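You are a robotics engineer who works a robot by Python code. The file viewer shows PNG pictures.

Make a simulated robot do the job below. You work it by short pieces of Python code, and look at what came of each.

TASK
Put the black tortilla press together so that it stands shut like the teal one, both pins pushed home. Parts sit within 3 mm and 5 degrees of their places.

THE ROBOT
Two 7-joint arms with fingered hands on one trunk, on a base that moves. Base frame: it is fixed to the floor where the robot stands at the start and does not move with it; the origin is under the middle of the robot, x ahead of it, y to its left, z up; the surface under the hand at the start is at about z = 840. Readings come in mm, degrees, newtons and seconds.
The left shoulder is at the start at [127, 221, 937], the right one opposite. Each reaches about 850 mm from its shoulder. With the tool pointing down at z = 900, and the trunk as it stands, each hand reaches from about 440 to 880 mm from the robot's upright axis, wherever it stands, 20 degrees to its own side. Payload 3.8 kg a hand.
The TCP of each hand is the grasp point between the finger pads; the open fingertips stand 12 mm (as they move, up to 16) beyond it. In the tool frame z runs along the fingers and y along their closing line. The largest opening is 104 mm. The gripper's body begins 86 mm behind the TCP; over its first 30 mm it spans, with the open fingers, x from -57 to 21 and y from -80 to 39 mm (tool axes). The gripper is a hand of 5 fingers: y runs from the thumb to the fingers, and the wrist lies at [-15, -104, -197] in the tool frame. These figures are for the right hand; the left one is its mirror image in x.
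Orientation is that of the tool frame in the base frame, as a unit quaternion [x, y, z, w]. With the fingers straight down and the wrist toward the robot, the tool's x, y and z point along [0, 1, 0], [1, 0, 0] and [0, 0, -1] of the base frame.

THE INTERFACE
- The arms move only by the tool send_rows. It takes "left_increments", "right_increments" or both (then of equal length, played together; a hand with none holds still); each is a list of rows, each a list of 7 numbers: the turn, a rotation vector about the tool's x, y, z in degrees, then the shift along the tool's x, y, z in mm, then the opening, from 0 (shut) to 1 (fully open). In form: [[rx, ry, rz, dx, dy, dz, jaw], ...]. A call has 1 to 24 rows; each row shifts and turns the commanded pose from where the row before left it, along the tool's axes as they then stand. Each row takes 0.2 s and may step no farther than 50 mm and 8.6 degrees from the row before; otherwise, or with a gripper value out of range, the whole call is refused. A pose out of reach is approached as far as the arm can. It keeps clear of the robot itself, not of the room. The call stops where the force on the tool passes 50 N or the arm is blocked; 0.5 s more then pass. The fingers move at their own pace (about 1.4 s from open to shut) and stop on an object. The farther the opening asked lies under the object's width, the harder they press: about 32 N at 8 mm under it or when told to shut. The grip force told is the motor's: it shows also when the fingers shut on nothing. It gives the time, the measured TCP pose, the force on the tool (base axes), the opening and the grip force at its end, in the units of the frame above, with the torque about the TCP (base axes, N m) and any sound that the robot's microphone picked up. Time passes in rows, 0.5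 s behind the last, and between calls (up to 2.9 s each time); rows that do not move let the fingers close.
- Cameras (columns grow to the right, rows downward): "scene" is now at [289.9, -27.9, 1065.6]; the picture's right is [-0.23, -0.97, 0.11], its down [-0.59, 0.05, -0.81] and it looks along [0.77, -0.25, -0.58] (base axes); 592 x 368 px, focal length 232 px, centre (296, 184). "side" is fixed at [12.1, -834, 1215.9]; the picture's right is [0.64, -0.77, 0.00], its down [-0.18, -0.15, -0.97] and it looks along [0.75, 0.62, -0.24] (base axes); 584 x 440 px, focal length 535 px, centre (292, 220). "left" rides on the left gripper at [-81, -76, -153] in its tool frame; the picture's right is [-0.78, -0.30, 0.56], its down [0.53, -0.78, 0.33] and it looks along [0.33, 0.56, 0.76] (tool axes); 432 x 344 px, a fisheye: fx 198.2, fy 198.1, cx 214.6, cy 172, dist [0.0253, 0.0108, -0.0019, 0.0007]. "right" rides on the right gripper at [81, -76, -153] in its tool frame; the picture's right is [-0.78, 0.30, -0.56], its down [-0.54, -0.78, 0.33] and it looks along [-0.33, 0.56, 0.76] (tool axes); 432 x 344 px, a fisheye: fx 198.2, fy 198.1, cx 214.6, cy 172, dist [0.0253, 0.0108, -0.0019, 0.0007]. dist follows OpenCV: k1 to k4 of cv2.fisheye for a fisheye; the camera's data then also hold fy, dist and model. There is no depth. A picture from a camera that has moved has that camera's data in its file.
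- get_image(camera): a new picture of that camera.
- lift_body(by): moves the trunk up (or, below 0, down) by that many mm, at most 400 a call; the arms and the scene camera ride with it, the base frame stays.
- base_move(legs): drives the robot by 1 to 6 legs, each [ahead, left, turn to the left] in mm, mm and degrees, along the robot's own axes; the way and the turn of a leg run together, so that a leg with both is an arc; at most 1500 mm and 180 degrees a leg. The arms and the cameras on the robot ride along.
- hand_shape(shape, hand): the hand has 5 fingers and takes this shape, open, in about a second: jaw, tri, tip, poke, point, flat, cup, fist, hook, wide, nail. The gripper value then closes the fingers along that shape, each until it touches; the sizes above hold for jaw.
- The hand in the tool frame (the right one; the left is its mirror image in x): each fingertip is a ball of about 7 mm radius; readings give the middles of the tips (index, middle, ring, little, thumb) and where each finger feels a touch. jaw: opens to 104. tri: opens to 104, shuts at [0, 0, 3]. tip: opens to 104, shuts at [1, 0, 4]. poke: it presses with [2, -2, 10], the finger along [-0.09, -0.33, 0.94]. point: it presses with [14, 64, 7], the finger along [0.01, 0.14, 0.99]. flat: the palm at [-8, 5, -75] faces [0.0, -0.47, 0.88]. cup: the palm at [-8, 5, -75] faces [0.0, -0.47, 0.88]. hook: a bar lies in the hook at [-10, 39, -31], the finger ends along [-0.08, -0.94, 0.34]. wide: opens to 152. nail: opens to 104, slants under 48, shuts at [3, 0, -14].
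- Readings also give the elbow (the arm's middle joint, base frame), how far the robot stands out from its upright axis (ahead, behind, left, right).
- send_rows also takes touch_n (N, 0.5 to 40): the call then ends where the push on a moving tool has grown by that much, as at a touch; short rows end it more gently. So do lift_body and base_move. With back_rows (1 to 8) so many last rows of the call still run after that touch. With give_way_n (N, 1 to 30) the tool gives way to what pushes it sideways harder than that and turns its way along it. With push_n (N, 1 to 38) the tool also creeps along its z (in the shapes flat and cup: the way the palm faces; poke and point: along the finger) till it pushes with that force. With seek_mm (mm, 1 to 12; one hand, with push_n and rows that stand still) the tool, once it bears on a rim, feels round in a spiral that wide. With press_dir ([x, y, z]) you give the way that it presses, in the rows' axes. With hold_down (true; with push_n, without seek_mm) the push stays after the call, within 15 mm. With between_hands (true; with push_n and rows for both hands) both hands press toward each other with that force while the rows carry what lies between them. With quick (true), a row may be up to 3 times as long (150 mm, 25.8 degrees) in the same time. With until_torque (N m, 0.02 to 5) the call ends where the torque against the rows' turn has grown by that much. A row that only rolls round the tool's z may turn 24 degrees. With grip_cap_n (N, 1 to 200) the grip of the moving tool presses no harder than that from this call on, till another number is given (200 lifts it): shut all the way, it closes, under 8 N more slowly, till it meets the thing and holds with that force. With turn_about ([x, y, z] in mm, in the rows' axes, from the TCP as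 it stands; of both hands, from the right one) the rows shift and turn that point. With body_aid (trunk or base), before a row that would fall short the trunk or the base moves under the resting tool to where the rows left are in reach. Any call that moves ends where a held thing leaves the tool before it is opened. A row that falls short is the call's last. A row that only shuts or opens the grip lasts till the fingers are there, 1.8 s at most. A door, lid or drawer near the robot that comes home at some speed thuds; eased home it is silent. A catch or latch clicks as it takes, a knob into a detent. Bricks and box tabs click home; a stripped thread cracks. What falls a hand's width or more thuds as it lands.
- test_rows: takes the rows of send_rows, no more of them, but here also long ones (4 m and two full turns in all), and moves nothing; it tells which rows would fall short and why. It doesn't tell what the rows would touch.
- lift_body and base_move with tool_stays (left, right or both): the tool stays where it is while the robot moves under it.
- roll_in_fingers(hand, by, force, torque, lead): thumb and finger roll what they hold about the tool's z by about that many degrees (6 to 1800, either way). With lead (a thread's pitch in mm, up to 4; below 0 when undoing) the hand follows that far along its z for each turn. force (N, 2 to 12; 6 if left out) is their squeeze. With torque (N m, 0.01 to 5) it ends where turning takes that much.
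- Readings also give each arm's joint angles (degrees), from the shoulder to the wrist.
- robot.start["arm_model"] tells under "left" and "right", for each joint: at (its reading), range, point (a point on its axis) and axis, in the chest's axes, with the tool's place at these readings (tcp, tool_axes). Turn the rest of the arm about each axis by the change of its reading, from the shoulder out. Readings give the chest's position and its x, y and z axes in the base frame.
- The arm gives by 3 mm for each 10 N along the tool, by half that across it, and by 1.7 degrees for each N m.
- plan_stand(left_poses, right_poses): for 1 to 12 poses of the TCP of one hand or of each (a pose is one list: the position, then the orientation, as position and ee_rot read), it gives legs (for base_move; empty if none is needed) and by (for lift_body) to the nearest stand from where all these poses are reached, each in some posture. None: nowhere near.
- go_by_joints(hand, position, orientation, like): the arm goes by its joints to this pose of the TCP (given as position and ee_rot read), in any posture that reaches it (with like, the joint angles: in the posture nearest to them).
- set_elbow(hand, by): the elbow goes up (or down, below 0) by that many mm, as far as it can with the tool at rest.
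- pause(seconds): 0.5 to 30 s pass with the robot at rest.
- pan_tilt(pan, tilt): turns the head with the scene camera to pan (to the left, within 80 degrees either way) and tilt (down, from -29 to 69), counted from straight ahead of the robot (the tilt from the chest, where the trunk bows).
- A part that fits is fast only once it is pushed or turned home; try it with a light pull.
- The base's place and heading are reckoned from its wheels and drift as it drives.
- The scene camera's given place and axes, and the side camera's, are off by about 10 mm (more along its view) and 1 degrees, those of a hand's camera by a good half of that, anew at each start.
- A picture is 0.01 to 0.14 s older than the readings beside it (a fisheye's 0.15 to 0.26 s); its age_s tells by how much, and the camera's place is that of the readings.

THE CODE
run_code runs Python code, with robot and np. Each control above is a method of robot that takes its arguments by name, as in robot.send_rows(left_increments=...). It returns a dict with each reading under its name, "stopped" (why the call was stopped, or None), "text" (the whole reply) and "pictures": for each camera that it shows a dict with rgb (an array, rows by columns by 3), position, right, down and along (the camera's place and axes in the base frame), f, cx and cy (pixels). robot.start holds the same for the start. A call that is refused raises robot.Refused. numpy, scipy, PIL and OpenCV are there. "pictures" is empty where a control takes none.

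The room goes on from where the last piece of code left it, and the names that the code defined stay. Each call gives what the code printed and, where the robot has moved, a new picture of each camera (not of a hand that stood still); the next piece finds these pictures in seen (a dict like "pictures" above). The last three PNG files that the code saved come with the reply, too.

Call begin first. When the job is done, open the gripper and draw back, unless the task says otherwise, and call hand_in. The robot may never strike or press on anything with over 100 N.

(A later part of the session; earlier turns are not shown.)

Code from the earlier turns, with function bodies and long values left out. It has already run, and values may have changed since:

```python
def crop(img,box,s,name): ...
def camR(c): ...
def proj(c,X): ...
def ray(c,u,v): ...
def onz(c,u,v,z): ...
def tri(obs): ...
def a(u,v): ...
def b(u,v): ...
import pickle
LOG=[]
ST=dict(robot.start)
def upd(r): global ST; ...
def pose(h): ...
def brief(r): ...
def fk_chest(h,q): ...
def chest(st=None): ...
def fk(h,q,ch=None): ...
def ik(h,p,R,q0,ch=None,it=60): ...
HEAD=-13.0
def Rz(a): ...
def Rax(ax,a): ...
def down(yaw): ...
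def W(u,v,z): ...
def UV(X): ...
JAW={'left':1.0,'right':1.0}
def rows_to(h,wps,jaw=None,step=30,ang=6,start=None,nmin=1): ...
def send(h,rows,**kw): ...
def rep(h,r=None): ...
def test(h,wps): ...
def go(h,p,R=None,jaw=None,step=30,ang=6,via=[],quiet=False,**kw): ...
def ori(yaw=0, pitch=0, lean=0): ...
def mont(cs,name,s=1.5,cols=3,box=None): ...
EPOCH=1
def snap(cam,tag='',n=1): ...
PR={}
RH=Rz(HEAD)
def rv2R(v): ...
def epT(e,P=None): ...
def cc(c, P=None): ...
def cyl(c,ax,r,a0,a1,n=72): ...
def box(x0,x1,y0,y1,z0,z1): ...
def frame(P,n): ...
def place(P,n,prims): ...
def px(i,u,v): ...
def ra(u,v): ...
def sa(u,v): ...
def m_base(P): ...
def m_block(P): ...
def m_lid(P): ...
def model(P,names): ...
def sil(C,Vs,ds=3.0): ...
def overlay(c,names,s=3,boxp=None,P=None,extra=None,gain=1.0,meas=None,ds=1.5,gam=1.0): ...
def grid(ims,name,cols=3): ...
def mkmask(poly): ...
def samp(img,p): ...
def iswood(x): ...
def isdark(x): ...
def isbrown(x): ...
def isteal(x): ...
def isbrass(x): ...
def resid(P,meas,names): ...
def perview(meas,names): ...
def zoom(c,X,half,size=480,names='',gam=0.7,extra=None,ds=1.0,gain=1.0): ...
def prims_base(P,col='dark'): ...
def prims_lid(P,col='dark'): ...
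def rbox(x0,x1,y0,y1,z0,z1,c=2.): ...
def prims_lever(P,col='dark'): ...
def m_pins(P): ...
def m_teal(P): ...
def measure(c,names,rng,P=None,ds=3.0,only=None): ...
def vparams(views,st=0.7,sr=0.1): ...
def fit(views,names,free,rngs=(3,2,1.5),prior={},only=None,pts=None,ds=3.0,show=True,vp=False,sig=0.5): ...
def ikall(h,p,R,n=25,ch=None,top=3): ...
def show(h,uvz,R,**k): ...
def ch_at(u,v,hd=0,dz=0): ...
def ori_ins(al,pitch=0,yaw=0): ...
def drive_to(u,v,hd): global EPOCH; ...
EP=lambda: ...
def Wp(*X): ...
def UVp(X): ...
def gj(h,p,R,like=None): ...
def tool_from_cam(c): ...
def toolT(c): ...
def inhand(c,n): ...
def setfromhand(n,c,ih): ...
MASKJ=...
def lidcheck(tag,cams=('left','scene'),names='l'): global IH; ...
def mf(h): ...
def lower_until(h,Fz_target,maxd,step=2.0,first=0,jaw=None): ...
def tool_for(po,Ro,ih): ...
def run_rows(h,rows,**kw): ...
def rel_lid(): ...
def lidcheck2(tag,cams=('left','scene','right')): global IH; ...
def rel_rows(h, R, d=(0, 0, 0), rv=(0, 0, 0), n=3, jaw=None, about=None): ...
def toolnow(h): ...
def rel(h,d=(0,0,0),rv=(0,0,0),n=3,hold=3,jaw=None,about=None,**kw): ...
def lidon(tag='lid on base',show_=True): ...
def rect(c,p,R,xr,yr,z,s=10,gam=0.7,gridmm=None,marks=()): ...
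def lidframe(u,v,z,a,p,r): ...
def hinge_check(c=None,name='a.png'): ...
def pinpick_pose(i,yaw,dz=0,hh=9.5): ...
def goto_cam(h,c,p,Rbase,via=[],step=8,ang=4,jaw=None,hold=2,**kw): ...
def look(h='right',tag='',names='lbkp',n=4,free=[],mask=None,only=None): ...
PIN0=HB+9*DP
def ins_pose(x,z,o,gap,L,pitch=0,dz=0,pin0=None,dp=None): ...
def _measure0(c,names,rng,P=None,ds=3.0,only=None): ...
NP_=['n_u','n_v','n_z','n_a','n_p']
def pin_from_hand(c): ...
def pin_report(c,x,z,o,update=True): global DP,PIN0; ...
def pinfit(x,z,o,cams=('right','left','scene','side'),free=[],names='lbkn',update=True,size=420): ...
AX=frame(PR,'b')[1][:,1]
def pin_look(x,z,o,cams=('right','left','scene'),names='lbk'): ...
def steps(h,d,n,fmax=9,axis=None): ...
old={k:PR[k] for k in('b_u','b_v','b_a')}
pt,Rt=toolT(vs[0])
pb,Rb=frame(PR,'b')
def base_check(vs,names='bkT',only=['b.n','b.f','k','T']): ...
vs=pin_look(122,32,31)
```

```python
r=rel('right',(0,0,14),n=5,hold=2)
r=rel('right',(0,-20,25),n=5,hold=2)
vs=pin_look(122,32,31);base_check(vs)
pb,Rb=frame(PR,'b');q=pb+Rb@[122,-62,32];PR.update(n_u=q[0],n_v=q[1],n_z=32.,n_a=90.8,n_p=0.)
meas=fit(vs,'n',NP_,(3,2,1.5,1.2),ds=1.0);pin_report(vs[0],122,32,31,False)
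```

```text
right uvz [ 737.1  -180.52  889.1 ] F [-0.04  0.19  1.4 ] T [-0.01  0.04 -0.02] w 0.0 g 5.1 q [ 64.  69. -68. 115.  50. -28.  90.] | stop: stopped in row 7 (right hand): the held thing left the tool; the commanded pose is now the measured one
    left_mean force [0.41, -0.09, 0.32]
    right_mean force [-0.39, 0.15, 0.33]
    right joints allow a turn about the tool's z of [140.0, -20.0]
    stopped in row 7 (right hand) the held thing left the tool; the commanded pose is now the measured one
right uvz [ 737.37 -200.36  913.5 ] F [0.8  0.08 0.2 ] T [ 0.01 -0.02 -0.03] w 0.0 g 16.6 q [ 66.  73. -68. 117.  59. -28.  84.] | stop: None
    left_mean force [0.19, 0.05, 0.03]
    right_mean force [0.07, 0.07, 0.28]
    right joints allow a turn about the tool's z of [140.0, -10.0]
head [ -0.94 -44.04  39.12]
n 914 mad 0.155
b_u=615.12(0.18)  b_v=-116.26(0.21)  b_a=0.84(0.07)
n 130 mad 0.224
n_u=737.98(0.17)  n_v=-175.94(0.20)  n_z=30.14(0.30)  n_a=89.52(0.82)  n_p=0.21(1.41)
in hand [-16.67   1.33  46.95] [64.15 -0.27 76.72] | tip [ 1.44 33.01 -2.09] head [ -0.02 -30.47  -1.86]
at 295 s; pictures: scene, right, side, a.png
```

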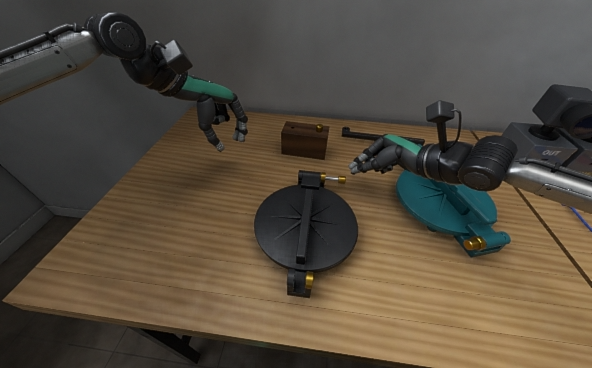

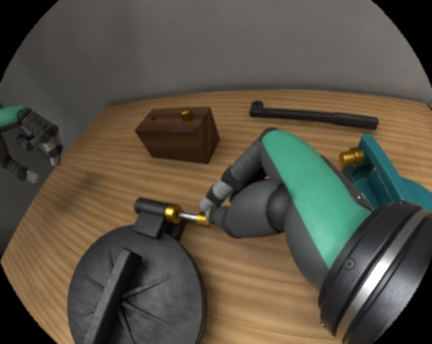

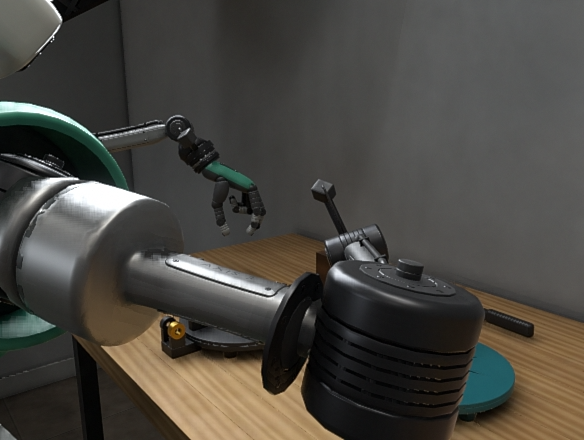

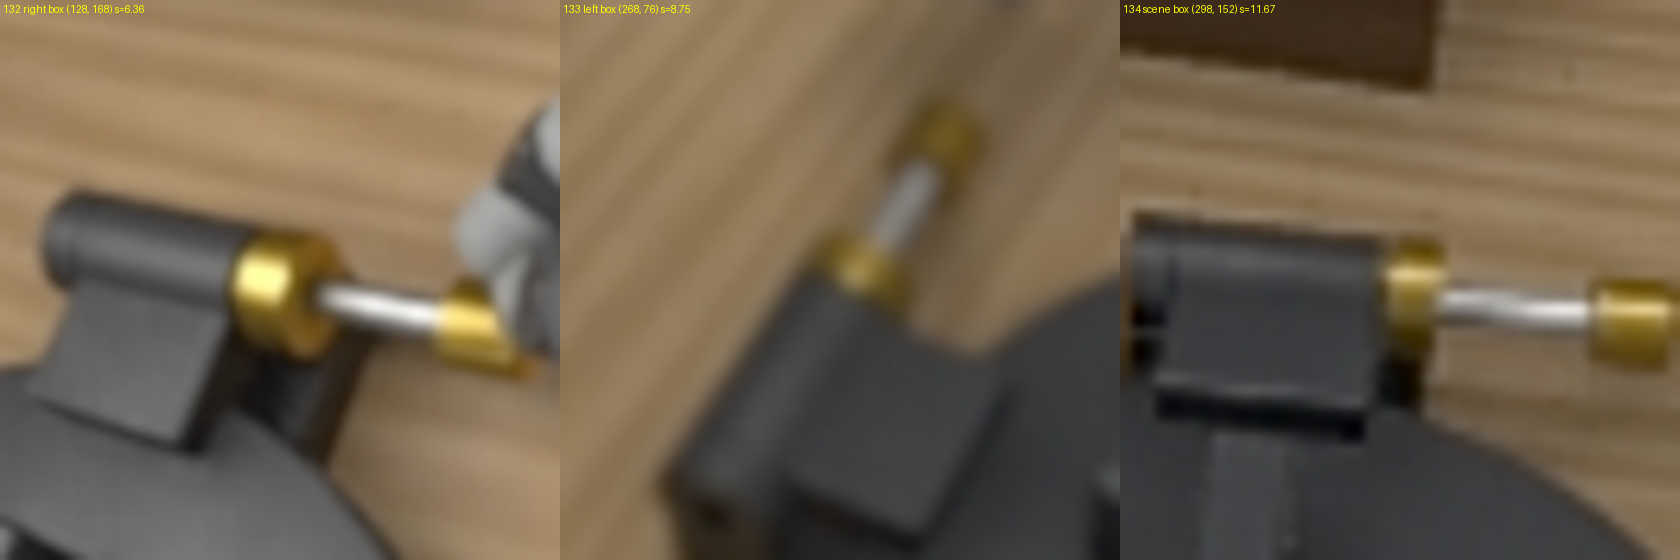

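```python
wps=[(Wp(737,-200,980),ori(0,0,20)),(Wp(737,-150,980),ori(90.8))]
print(test('right',wps+[(Wp(737,-140,876),ori(90.8))]).split('\n')[0])
go('left',Wp(720,130,980),ori(-30,0,-10),quiet=True)
go('right',*wps[1],via=wps[:1],jaw=0.5,grip_cap_n=200);print(UV(ST['right_elbow']))
upd(robot.hand_shape(shape='wide',hand='right'))
for j in(1.0,0.9,0.8,0.7,0.6,0.5,0.85):
    r=send('right',[[0,0,0,0,0,0,j]]*5);print(j,r['right_width'],r['right_fingertips'])
```

```text
every row is in reach
right uvz [ 736.56 -149.75  980.8 ] F [-0.55 -0.74  0.3 ] T [-0.04  0.   -0.02] w 51.5 g 0.1 q [ 89.  40. -63.  83. 102. -79. -38.] | stop: None
    right joints allow a turn about the tool's z of [210.0, -70.0]
   err [-0.94 -0.28  0.8 ] 0.18
[ 535.45 -478.   1081.1 ]
1.0 151.4 [[5.7, 83.2, -14.7], [-11.0, 83.1, -13.1], [-26.9, 82.7, -16.9], [-46.2, 77.9, -37.7], [-0.2, -83.2, -14.6]]
0.9 137.3 [[5.8, 75.1, -7.5], [-10.8, 74.4, -5.9], [-27.0, 75.5, -10.0], [-43.8, 71.7, -30.2], [0.1, -76.8, -9.4]]
0.8 120.6 [[6.2, 68.4, -1.8], [-10.9, 68.0, -1.2], [-27.3, 69.0, -4.5], [-43.0, 65.1, -25.7], [-0.1, -67.8, -3.4]]
0.7 104.9 [[5.3, 59.4, 1.6], [-10.8, 61.7, 4.5], [-27.3, 61.5, -0.3], [-43.0, 58.1, -19.4], [0.2, -59.4, 1.1]]
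0.6 89.5 [[6.1, 53.8, 4.5], [-10.5, 53.1, 4.4], [-27.1, 53.2, -0.5], [-41.9, 51.0, -16.6], [-0.6, -54.0, 3.1]]
0.5 76.5 [[5.6, 45.0, 3.5], [-11.5, 44.4, 4.0], [-27.0, 45.4, 0.0], [-41.1, 47.7, -13.9], [0.0, -45.3, 3.0]]
0.85 129.0 [[6.6, 70.9, -5.2], [-11.3, 72.5, -3.5], [-26.9, 72.3, -6.4], [-43.3, 68.2, -26.9], [-0.1, -72.0, -5.4]]
at 316 s; pictures: scene, right, left, side
```

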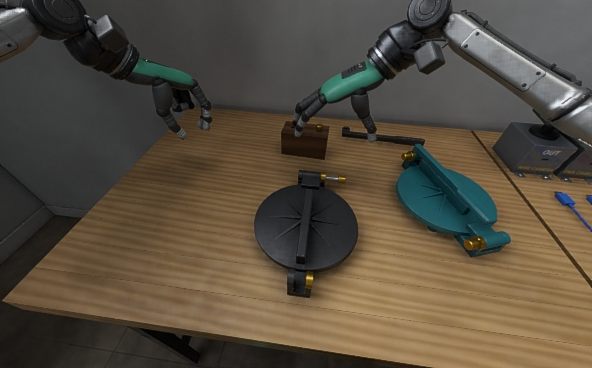

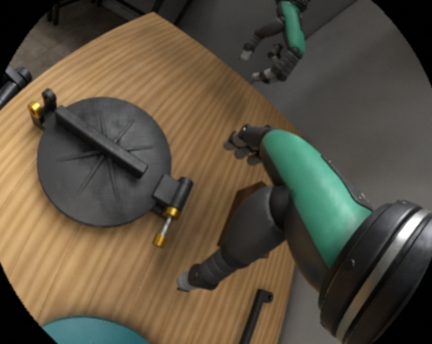

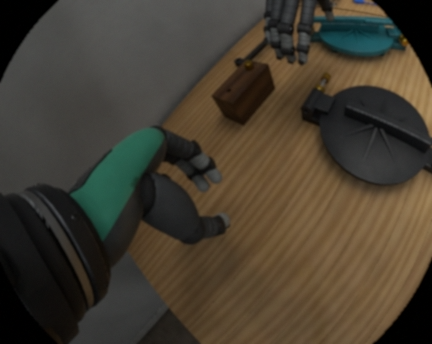

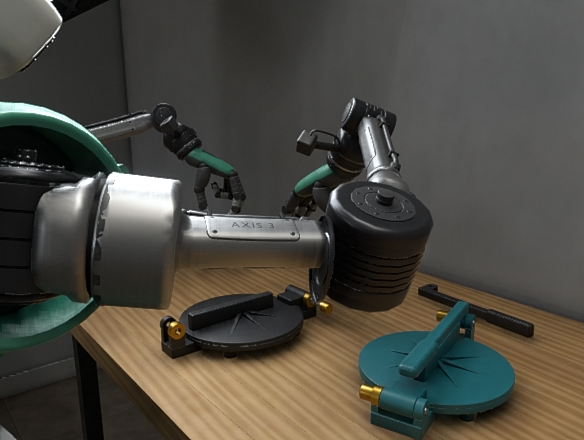

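```python
Rc=ori(90.8+1.0,-4,0);Rct=RH.T@Rc
th=np.array([0,-60,1.2])
pc=pb+Rb@[122,-76.2-7,31]-Rct@th;print(pc,Rb.T@(pc-pb))
go('right',Wp(pc+[0,0,45]),Rc,jaw=0.8,step=15);upd(robot.pause(seconds=0.5))
MASKW=mkmask([(222,128),(262,122),(282,122),(324,148),(374,200),(440,196),(440,350),(314,350),(314,294),(288,244),(232,270),(178,296),(172,270),(230,200),(255,175),(222,162)])
c=look('right','clamp',mask=MASKW)
r=goto_cam('right',c,pc,Rc,step=4,touch_n=3)
c=look('right','clamp',mask=MASKW);pt,Rt=toolT(c);tips=np.array(ST['right_fingertips']);print((pt+tips@Rt.T-pb)@Rb)
cs_=snap('scene','clamp',3);cl=snap('left','clamp',3)
grid([zoom(v,pb+Rb@[122,-20,32],90,560,'',extra=pt+tips@Rt.T) for v in(c,cs_,cl)],'a.png',3)
```

```text
[ 736.44 -137.76  869.22] [120.99 -23.27  28.01]
right uvz [ 739.7  -135.78  913.9 ] F [ 0.28 -0.34  0.2 ] T [ 0.   -0.01 -0.02] w 123.1 g 0.0 q [ 85.  37. -68.  82.  97. -75. -39.] | stop: None
    right joints allow a turn about the tool's z of [210.0, -70.0]
   err [ 2.76  1.45 -0.32] 0.42
{(135, 'right'): (484, 0.15)}
right uvz [ 737.74 -138.39  867.5 ] F [-0.66 -0.25 -0.2 ] T [-0.01  0.01 -0.02] w 123.1 g 0.0 q [ 82.  38. -70.  81.  96. -71. -42.] | stop: None
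    left_mean force [0.4, -0.27, -0.14]
    right_mean force [0.27, 0.08, -0.08]
    right joints allow a turn about the tool's z of [210.0, -70.0]
{(136, 'right'): (438, 0.14)}
[[114.98  42.98  26.06]
 [129.97  43.62  23.03]
 [146.46  44.33  27.32]
 [162.76  43.81  47.44]
 [122.03 -92.09  35.46]]
at 321 s; pictures: scene, right, side, a.png
```

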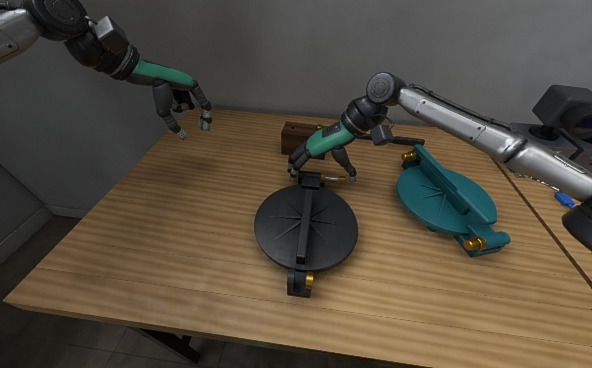

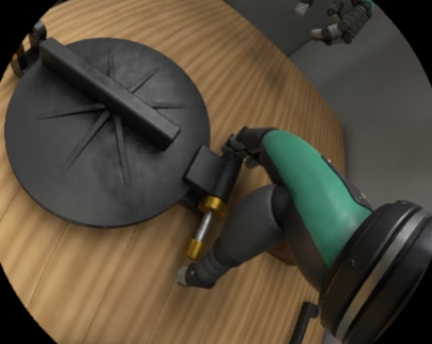

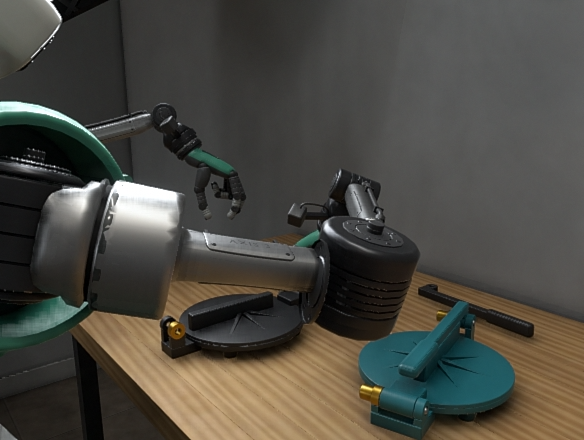

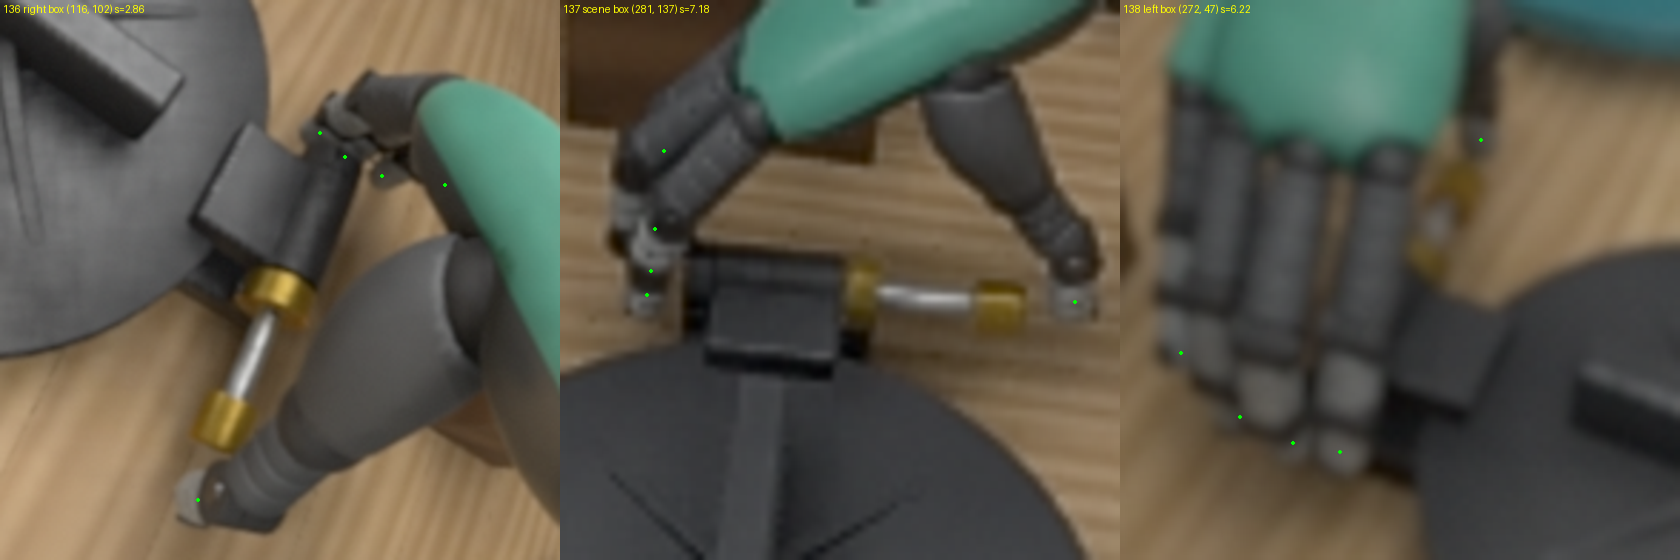

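```python
def squeeze(wmm,shift,n=4,hold=5,**kw):
    R=toolnow('right')[1];j0=JAW['right'];j1=wmm/152
    rows=[[0,0,0,*map(float,R.T@AX*shift/n),float(j0+(j1-j0)*(i+1)/n)] for i in range(n)]+[[0,0,0,0,0,0,j1]]*hold
    r=send('right',rows,**kw);pt,Rt=toolnow('right')
    print('w',r['right_width'],'g',r['right_gripper_force'],'F',mf('right'),'T',UV(r['right_torque']),r['stopped'],[k for k in r if k not in robot.start and 'touch' not in k and 'mean' not in k and 'allow' not in k])
    print('  touch',[None if t is None else np.round(Rb.T@(pt+Rt@t-pb),1).tolist() for t in r.get('right_touch',[])]);return r
r=squeeze(110,2)
r=squeeze(98,2)
c=look('right','clamp',mask=MASKW);cs_=snap('scene','clamp',3);cl=snap('left','clamp',3)
grid([zoom(v,pb+Rb@[122,-20,32],90,560,'') for v in(c,cs_,cl)],'a.png',3)
```

```text
w 109.0 g 0.0 F [-0.59  3.08  1.16] T [ 0.02 -0.03  0.  ] None []
  touch [[115.2, 31.7, 40.4], None, None, None, None]
w 95.5 g 0.0 F [-1.29  4.27  1.93] T [ 0.03 -0.    0.04] None []
  touch [[115.7, 32.2, 39.3], None, None, None, None]
{(139, 'right'): (405, 0.13)}
at 327 s; pictures: scene, right, side, a.png
```

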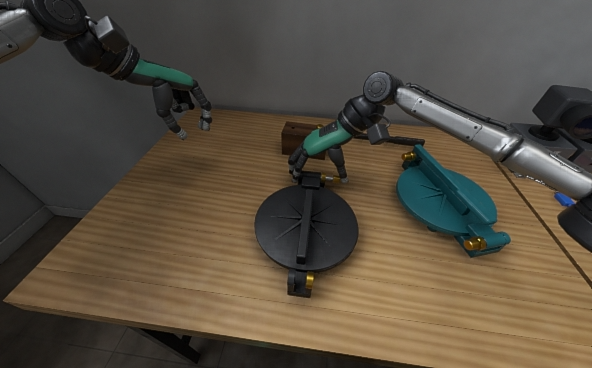

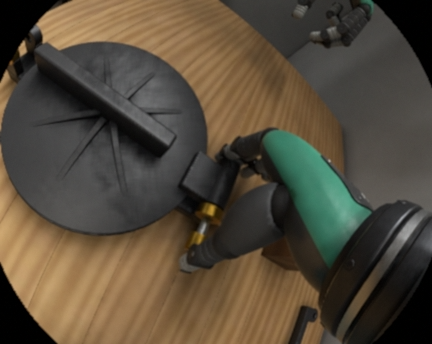

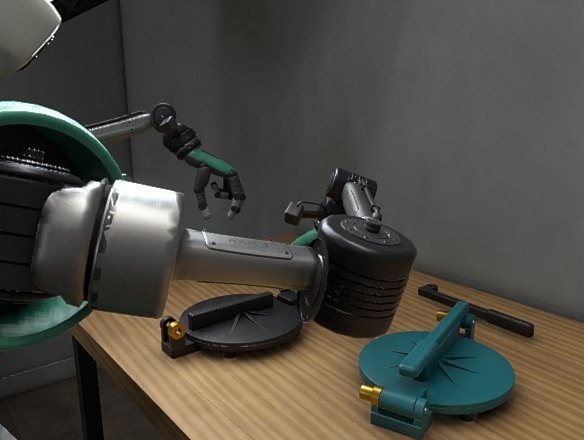

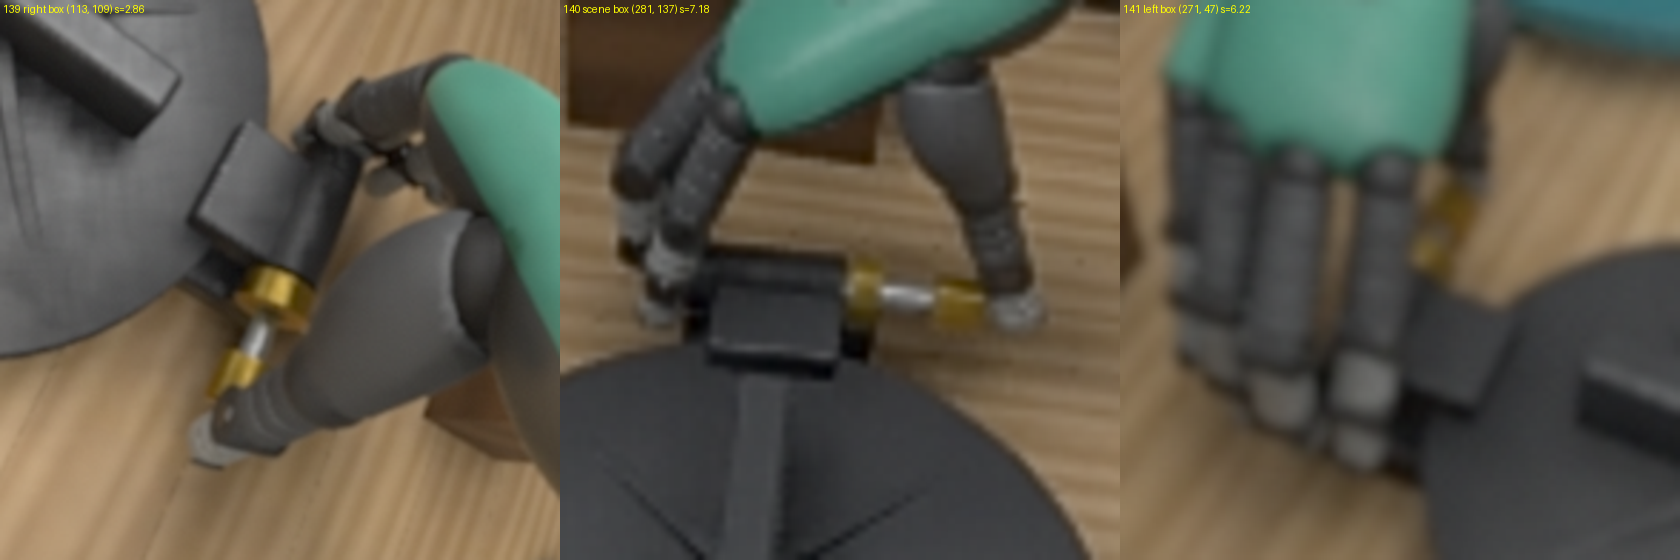

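```python
r=squeeze(88,7)
r=squeeze(78,4)
c=look('right','clamp',mask=MASKW);cs_=snap('scene','clamp',3);cl=snap('left','clamp',3)
grid([zoom(v,pb+Rb@[122,-10,32],80,560,'') for v in(c,cs_,cl)],'a.png',3)
```

```text
w 89.5 g 0.1 F [-1.05  0.29  1.61] T [ 0.04 -0.    0.01] None []
  touch [[114.8, 33.6, 39.4], None, None, None, None]
w 77.2 g 12.8 F [-0.56 -2.92  0.33] T [ 0.09 -0.01  0.01] stopped in row 9 (right hand): the held thing left the tool; the commanded pose is now the measured one ['heard', 'stopped in row 9 (right hand)']
  touch [[115.3, 32.1, 20.6], [131.7, 33.1, 18.6], None, None, [122.2, -44.8, 27.7]]
{(142, 'right'): (372, 0.12)}
at 332 s; pictures: scene, right, side, a.png
```

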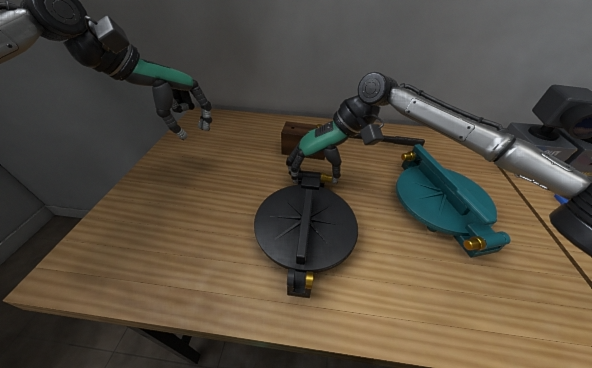

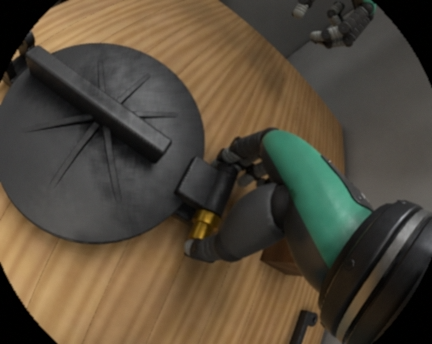

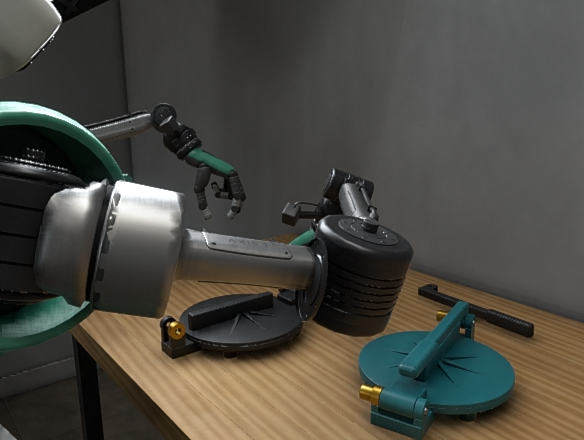

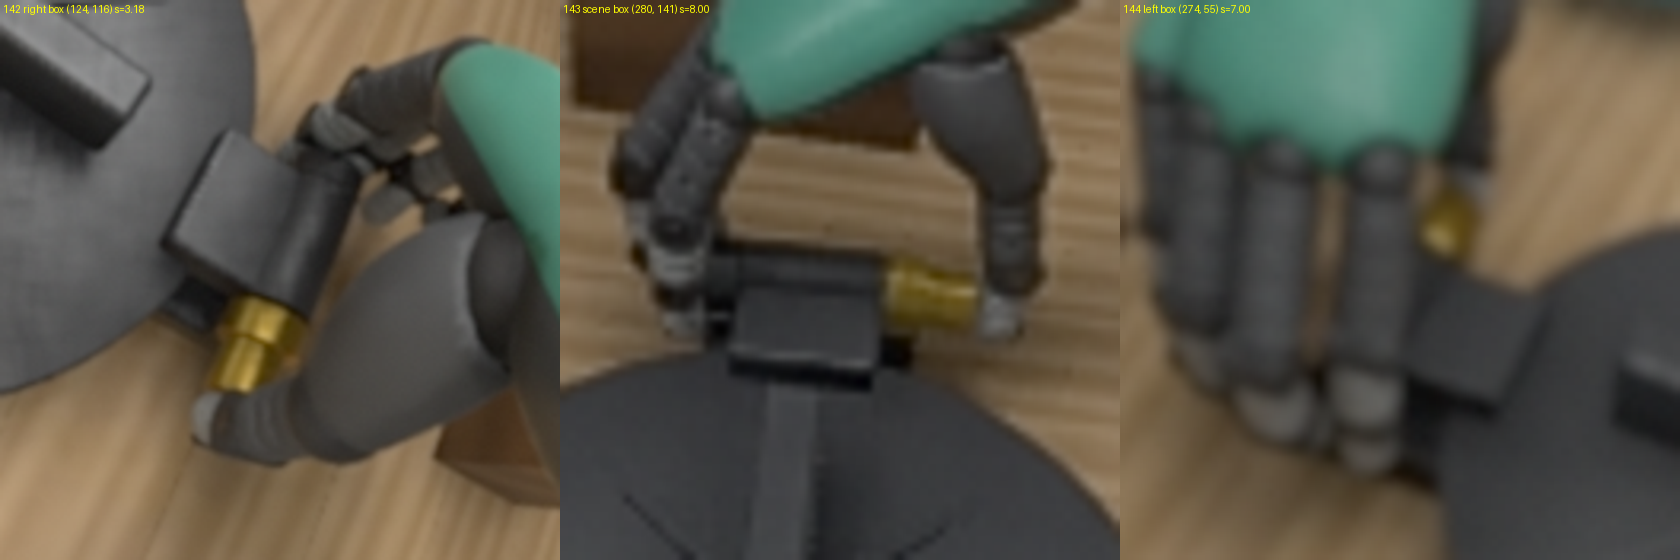

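```python
print(r['heard'])
r=squeeze(66,0);print(r.get('heard'))
r=squeeze(100,0)
r=rel('right',(0,0,60),n=6,hold=2)
c=look('right','pin home',mask=MASKW);cs_=snap('scene','pin home',3);cl=snap('left','pin home',3)
base_check([c,cs_,cl]);pb,Rb=frame(PR,'b')
q=pb+Rb@[122,-31,32];PR.update(n_u=q[0],n_v=q[1],n_z=32.,n_a=90.8,n_p=0.)
grid([zoom(v,pb+Rb@[122,-10,32],60,560,'n') for v in(c,cs_,cl)]+[zoom(v,pb+Rb@[122,-10,32],60,560,'') for v in(c,cs_,cl)],'a.png',3)
```

```text
snap
w 72.0 g 23.6 F [-0.46 -1.32  0.03] T [0.08 0.01 0.  ] stopped in row 9 (right hand): the held thing left the tool; the commanded pose is now the measured one ['stopped in row 9 (right hand)']
  touch [[115.5, 33.9, 21.0], [132.7, 32.0, 19.4], None, None, [123.0, -45.7, 27.2]]
None
w 95.1 g 0.1 F [-0.2  -0.26 -0.12] T [-0.01 -0.03 -0.02] None []
  touch []
right uvz [ 737.63 -123.23  927.8 ] F [ 0.06  0.63 -0.1 ] T [0.03 0.01 0.01] w 95.1 g 0.0 q [ 87.  35. -67.  80.  96. -76. -38.] | stop: None
    left_mean force [-0.07, -0.18, -0.12]
    right_mean force [0.02, 0.08, 0.08]
    right joints allow a turn about the tool's z of [200.0, -60.0]
{(145, 'right'): (504, 0.19)}
n 739 mad 0.162
b_u=614.79(0.27)  b_v=-115.66(0.19)  b_a=0.79(0.06)
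at 339 s; pictures: scene, right, side, a.png
```

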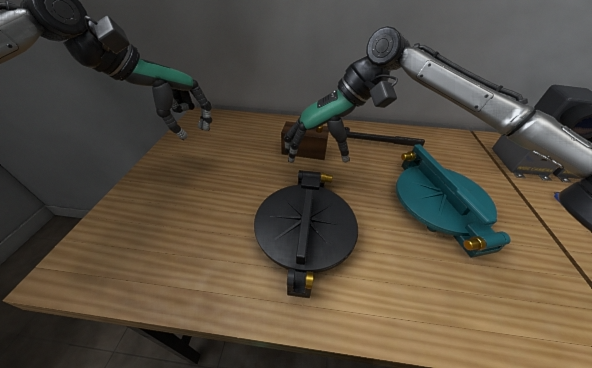

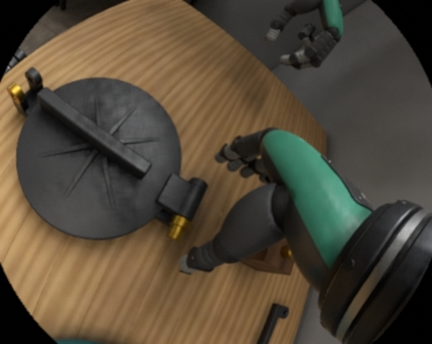

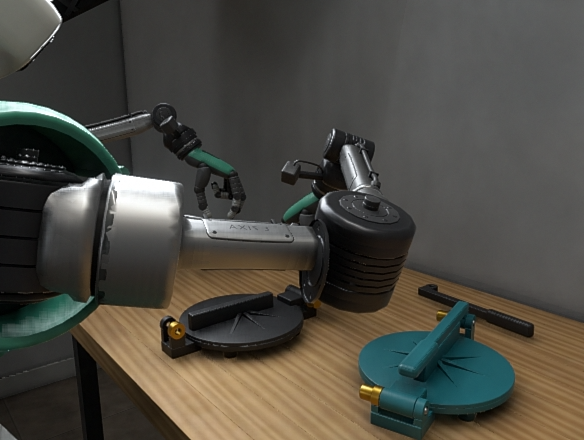

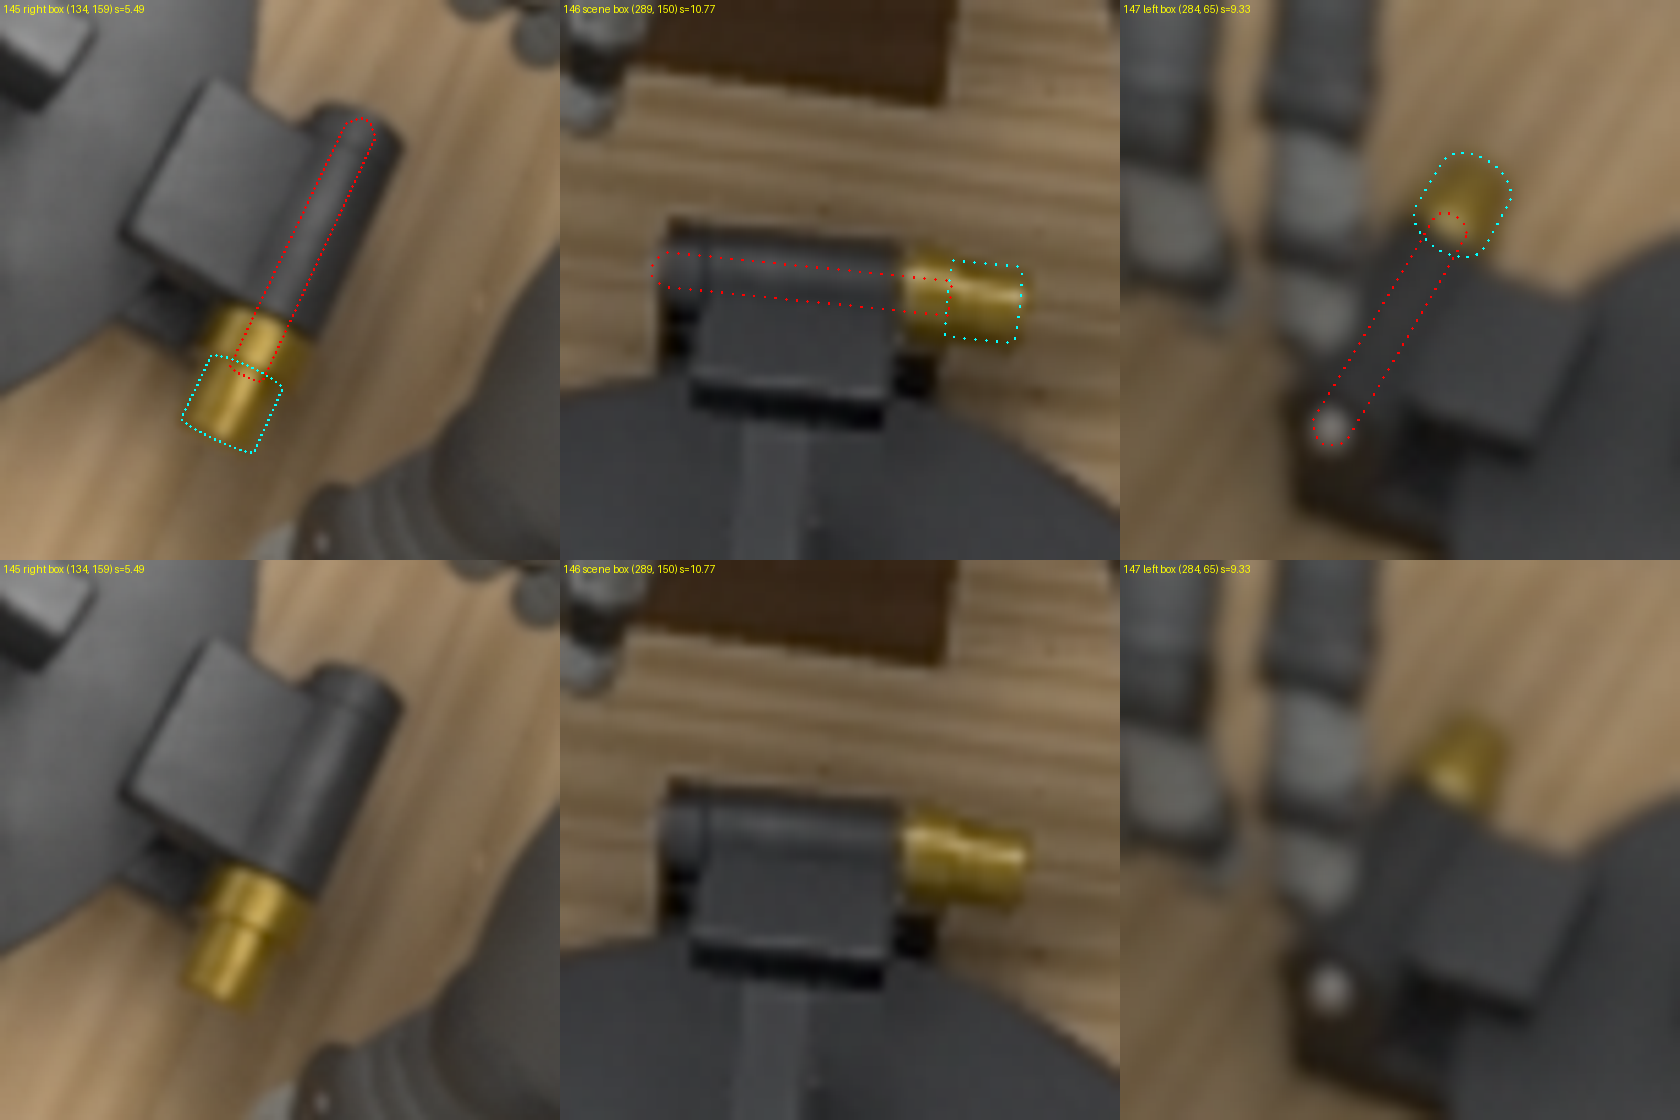

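```python
pickle.dump(PR,open('PR2.pkl','wb'))
cp0,cR0=chest();rb=np.array([*ST['robot x, y, heading'][:2],0]);hd0=ST['robot x, y, heading'][2]
pe,Re=frame(PR,'e');g1=pe+Re@[82,0,19.2];print(g1,PR['e_a'])
def best(h,uvz,R,ch,like):
    q,e,m,pts=ik(h,W(*uvz),R,like,ch);return 'e%.0f m%.0f'%(e,m),np.round(q).tolist(),np.round(UV(pts[3])).tolist()
QL=[95,45,-80,90,70,-65,30];QR=[80,45,-65,90,70,-60,30]
for st in [(180,-200,-15),(180,-250,-20),(190,-230,-25),(160,-250,-25),(200,-250,-15)]:
    ch=ch_at(*st);print(st,best('left',(g1[0],g1[1],853),ori(-4.7),ch,QL))
ch=ch_at(60,-126,0)
for yaw in(0,25,45):
  for phi in(0,-15,-30):
    for uvz in[(620,-100,1000)]:
        print(yaw,phi,uvz,best('left',uvz,ori(yaw,phi),ch,QL),best('right',np.array(uvz)+Rz(yaw)@[0,-46,0],ori(yaw,phi+90),ch,QR))
print(best('right',(620,-116,905),ori(90.8),ch,QR))
print('pin ins',best('right',(494,-190,882),ori_ins(45),ch,QR),best('right',(494,-190,882),ori_ins(45),ch_at(0,-126,0),QR),best('right',(494,-190,882),ori_ins(45,-20),ch_at(0,-126,0),QR))
```

```text
[ 963.68 -279.74  851.21] -94.66633815293035
(180, -200, -15) ('e2 m9', [92.0, -3.0, -73.0, 11.0, 53.0, -52.0, 31.0], [560.0, -122.0, 1085.0])
(180, -250, -20) ('e0 m48', [87.0, 27.0, -75.0, 50.0, 50.0, -61.0, 44.0], [599.0, -57.0, 1061.0])
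(190, -230, -25) ('e0 m51', [86.0, 35.0, -76.0, 61.0, 49.0, -64.0, 51.0], [623.0, -28.0, 1060.0])
(160, -250, -25) ('e0 m48', [87.0, 33.0, -74.0, 50.0, 52.0, -60.0, 43.0], [595.0, -62.0, 1063.0])
(200, -250, -15) ('e0 m43', [87.0, 20.0, -76.0, 50.0, 50.0, -61.0, 45.0], [602.0, -53.0, 1061.0])
0 0 (620, -100, 1000) ('e0 m32', [110.0, 30.0, -88.0, 101.0, 64.0, -83.0, 72.0], [383.0, 214.0, 1161.0]) ('e0 m38', [40.0, 26.0, -64.0, 106.0, -90.0, -66.0, 101.0], [266.0, -450.0, 884.0])
0 -15 (620, -100, 1000) ('e0 m29', [112.0, 24.0, -89.0, 86.0, 81.0, -86.0, 61.0], [391.0, 188.0, 1174.0]) ('e0 m28', [42.0, 27.0, -63.0, 116.0, -67.0, -66.0, 84.0], [273.0, -458.0, 892.0])
0 -30 (620, -100, 1000) ('e0 m22', [112.0, 16.0, -91.0, 67.0, 94.0, -93.0, 50.0], [401.0, 149.0, 1177.0]) ('e0 m22', [49.0, 28.0, -63.0, 122.0, -41.0, -75.0, 71.0], [300.0, -462.0, 916.0])
25 0 (620, -100, 1000) ('e0 m23', [118.0, 21.0, -98.0, 94.0, 70.0, -92.0, 97.0], [389.0, 172.0, 1201.0]) ('e0 m20', [12.0, -3.0, -16.0, 105.0, -25.0, 22.0, 27.0], [156.0, -323.0, 826.0])
25 -15 (620, -100, 1000) ('e0 m24', [117.0, 21.0, -95.0, 83.0, 83.0, -91.0, 87.0], [392.0, 169.0, 1195.0]) ('e0 m29', [23.0, 23.0, -33.0, 115.0, -66.0, -16.0, 89.0], [206.0, -448.0, 854.0])
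25 -30 (620, -100, 1000) ('e0 m21', [114.0, 18.0, -93.0, 70.0, 95.0, -94.0, 76.0], [398.0, 156.0, 1184.0]) ('e0 m23', [46.0, 41.0, -52.0, 121.0, -26.0, -37.0, 73.0], [272.0, -521.0, 935.0])
45 0 (620, -100, 1000) ('e0 m17', [123.0, 13.0, -105.0, 85.0, 80.0, -98.0, 113.0], [389.0, 131.0, 1225.0]) ('e0 m39', [27.0, 16.0, -25.0, 94.0, -9.0, 30.0, 39.0], [226.0, -417.0, 852.0])
45 -15 (620, -100, 1000) ('e0 m19', [120.0, 17.0, -100.0, 79.0, 88.0, -96.0, 105.0], [392.0, 149.0, 1209.0]) ('e0 m40', [33.0, 30.0, -34.0, 104.0, -3.0, 9.0, 45.0], [244.0, -482.0, 887.0])
45 -30 (620, -100, 1000) ('e0 m19', [116.0, 19.0, -95.0, 72.0, 97.0, -96.0, 97.0], [395.0, 159.0, 1190.0]) ('e0 m34', [50.0, 43.0, -49.0, 110.0, 15.0, -7.0, 42.0], [278.0, -533.0, 953.0])
('e0 m40', [83.0, 22.0, -66.0, 73.0, 96.0, -75.0, -46.0], [391.0, -432.0, 1047.0])
pin ins ('e0 m8', [47.0, 70.0, -56.0, 136.0, 42.0, -38.0, 89.0], [206.0, -613.0, 1026.0]) ('e0 m21', [53.0, 62.0, -57.0, 123.0, 51.0, -38.0, 78.0], [179.0, -593.0, 1009.0]) ('e0 m30', [62.0, 56.0, -59.0, 114.0, 75.0, -54.0, 72.0], [212.0, -576.0, 1014.0])
at 339 s; pictures: none, as the robot has not moved
```

```python
def robrel(a,l,z):
    x,y,h=ST['robot x, y, heading'];return np.array([x,y,0])+Rz(h)@[a,l,z]
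def drive_to(u,v,hd,turn_first=True):
    global EPOCH
    x,y,h=ST['robot x, y, heading'];dh=HEAD+hd-h
    d=Rz(-(h+dh if turn_first else h))@(Wp(u,v,0)-[x,y,0])
    legs=[[float(d[0]),float(d[1]),0.]]
    if abs(dh)>0.5: legs=[[0.,0.,float(dh)]]+legs if turn_first else legs+[[0.,0.,float(dh)]]
    r=upd(robot.base_move(legs=legs));EPOCH+=1
    for k in 'xya':PR['ep%d_%s'%(EPOCH,k)]=PR['ep%d_%s'%(EPOCH-1,k)]
    print('stop',r['stopped'],UVp([*r['robot x, y, heading'][:2],0]),r['robot x, y, heading'][2]-HEAD,[k for k in r if k not in robot.start]);return r
rel('right',(0,-20,70),n=4,hold=0)
go('right',robrel(500,-260,1100),ori(25,10,0),jaw=0.3)
upd(robot.hand_shape(shape='tri',hand='right'));send('right',[[0,0,0,0,0,0,0.4]])
go('left',robrel(560,200,1040),ori(20,0,0),jaw=0.35)
drive_to(175,-245,-22)
upd(robot.pan_tilt(pan=22,tilt=30));upd(robot.pause(seconds=0.6))
PR.update(l_u=PR['b_u'],l_v=PR['b_v']+0.5,l_a=PR['b_a'],l_z=20.)
vs=[snap(k,'ep3',3) for k in('scene','left','right')]
meas=fit(vs,'bkleT',EP(),(8,5,3,1.5),vp=True);perview(meas,'bkleT')
rep('left');rep('right')
```

```text
right uvz [ 738.26 -144.22  997.3 ] F [-0.33  0.54 -0.7 ] T [ 0.01  0.02 -0.04] w 95.1 g 0.2 q [ 93.  36. -65.  79. 100. -84. -37.] | stop: None
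    right joints allow a turn about the tool's z of [200.0, -60.0]
right uvz [ 702.7  -309.36 1100.3 ] F [-0.86 -0.71 -0.1 ] T [ 0.05  0.   -0.02] w 46.3 g 0.1 q [ 95.  76. -56. 121.  80. -76.  32.] | stop: None
    right joints allow a turn about the tool's z of [160.0, -180.0]
   err [-1.11 -0.34  0.3 ] 0.47
left uvz [ 666.01  152.73 1041.2 ] F [-0.46 -1.13  0.4 ] T [0.03 0.02 0.04] w 36.2 g 0.2 q [106.  55. -77. 108.  67. -87.  59.] | stop: None
    left joints allow a turn about the tool's z of [140.0, -120.0]
   err [-0.04 -0.6   1.2 ] 0.19
stop None [ 173.54 -245.4     0.  ] -21.700000000000003 []
n 918 mad 0.189
ep3_x=-0.26(0.53)  ep3_y=0.97(0.53)  ep3_a=0.20(0.06)
{(148, 'scene'): (346, 0.19), (149, 'left'): (377, 0.2), (150, 'right'): (195, 0.16)}
left uvz [ 770.67 -267.7  1039.2 ] F [-0.34  0.13  0.  ] T [ 0.01 -0.02  0.03] w 36.2 g 0.1 q [106.  55. -77. 108.  67. -87.  59.] | stop: None
right uvz [ 544.85 -671.65 1100.4 ] F [-0.2  -0.46  0.  ] T [-0.02 -0.   -0.03] w 41.7 g 0.2 q [ 95.  76. -55. 121.  80. -76.  32.] | stop: None
at 355 s; pictures: scene, right, left, side
```

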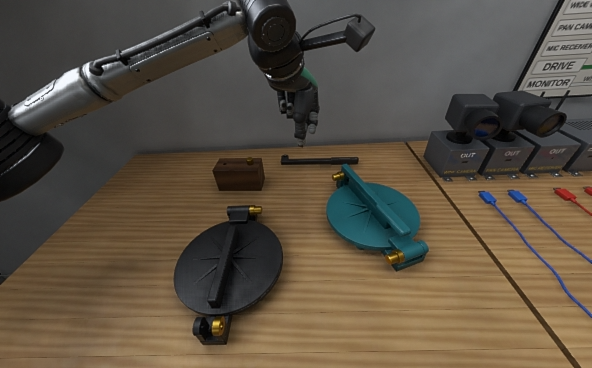

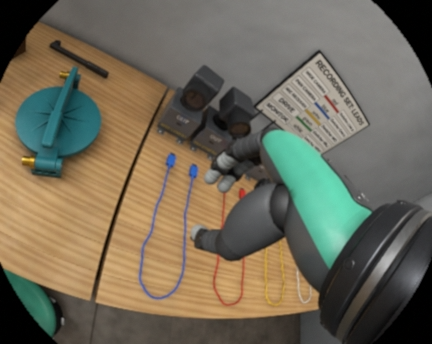

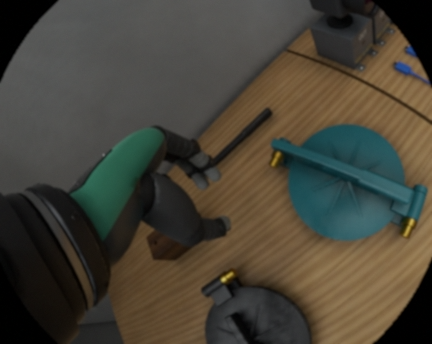

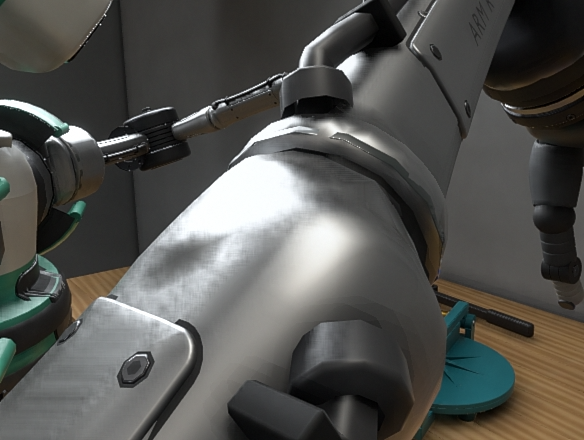

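```python
print('elbows',UVp(ST['right_elbow']),UVp(ST['left_elbow']))
g1=pe+Re@[84,0,19.2]
print(test('left',[(Wp(g1[0]-30,g1[1],960),ori(-4.7)),(Wp(g1[0],g1[1],853),ori(-4.7))]).split('\n')[0])
go('left',Wp(g1[0]-45,g1[1]+120,990),ori(-4.7),step=20,quiet=True);upd(robot.pause(seconds=0.5))
v1=snap('left','lever',4);v1['mask']=MASKJ
go('left',Wp(g1[0],g1[1],905),ori(-4.7),step=15,via=[(Wp(g1[0]-10,g1[1],980),ori(-4.7))]);upd(robot.pause(seconds=0.5))
v2=snap('left','lever',4);v2['mask']=MASKJ;v3=snap('scene','lever',4)
print('elbows',UVp(ST['right_elbow']),UVp(ST['left_elbow']))
vv=[v1,v2,v3,LOG[56],LOG[86],LOG[104],LOG[26],LOG[17]]
meas=fit(vv,'keT','e_u e_v e_a e_z e_p er ew eb0 eb1 eL1 eL2 eh0 eh1 ehw'.split(),(3,2,1.5),ds=1.5,vp=True);perview(meas,'keT')
pe,Re=frame(PR,'e')
grid([overlay(v1,'e',2,gam=0.7),overlay(v2,'e',2,gam=0.7)],'a.png',2)
```

```text
elbows [ 135.34 -767.62 1122.5 ] [ 569.99   73.35 1144.  ]
every row is in reach
left uvz [ 964.72 -285.81  907.9 ] F [-0.08  0.8   0.4 ] T [-0.01  0.03 -0.01] w 36.2 g 0.1 q [ 96.  30. -82.  53.  58. -64.  45.] | stop: None
    left joints allow a turn about the tool's z of [50.0, -40.0]
   err [ 1.51 -1.84  2.9 ] 0.18
elbows [ 134.07 -768.33 1124.2 ] [ 605.28  -48.2  1094.3 ]
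n 3214 mad 0.108
e_u=989.43(0.26)  e_v=-199.84(0.15)  e_a=-94.47(0.10)  e_z=7.79(0.19)  e_p=-1.37(0.08)  er=11.52(0.12)  ew=7.25(0.09)  eb0=11.90(0.17)  eb1=25.87(0.15)  eL1=142.73(0.39)  eL2=225.52(0.28)  eh0=12.26(0.21)  eh1=25.52(0.21)  ehw=10.95(0.16)
{(151, 'left'): (480, 0.12), (152, 'left'): (345, 0.1), (153, 'scene'): (433, 0.13), (56, 'right'): (404, 0.07), (86, 'right'): (265, 0.07), (104, 'right'): (509, 0.11), (26, 'side'): (359, 0.19), (17, 'right'): (419, 0.1)}
at 362 s; pictures: scene, left, side, a.png
```

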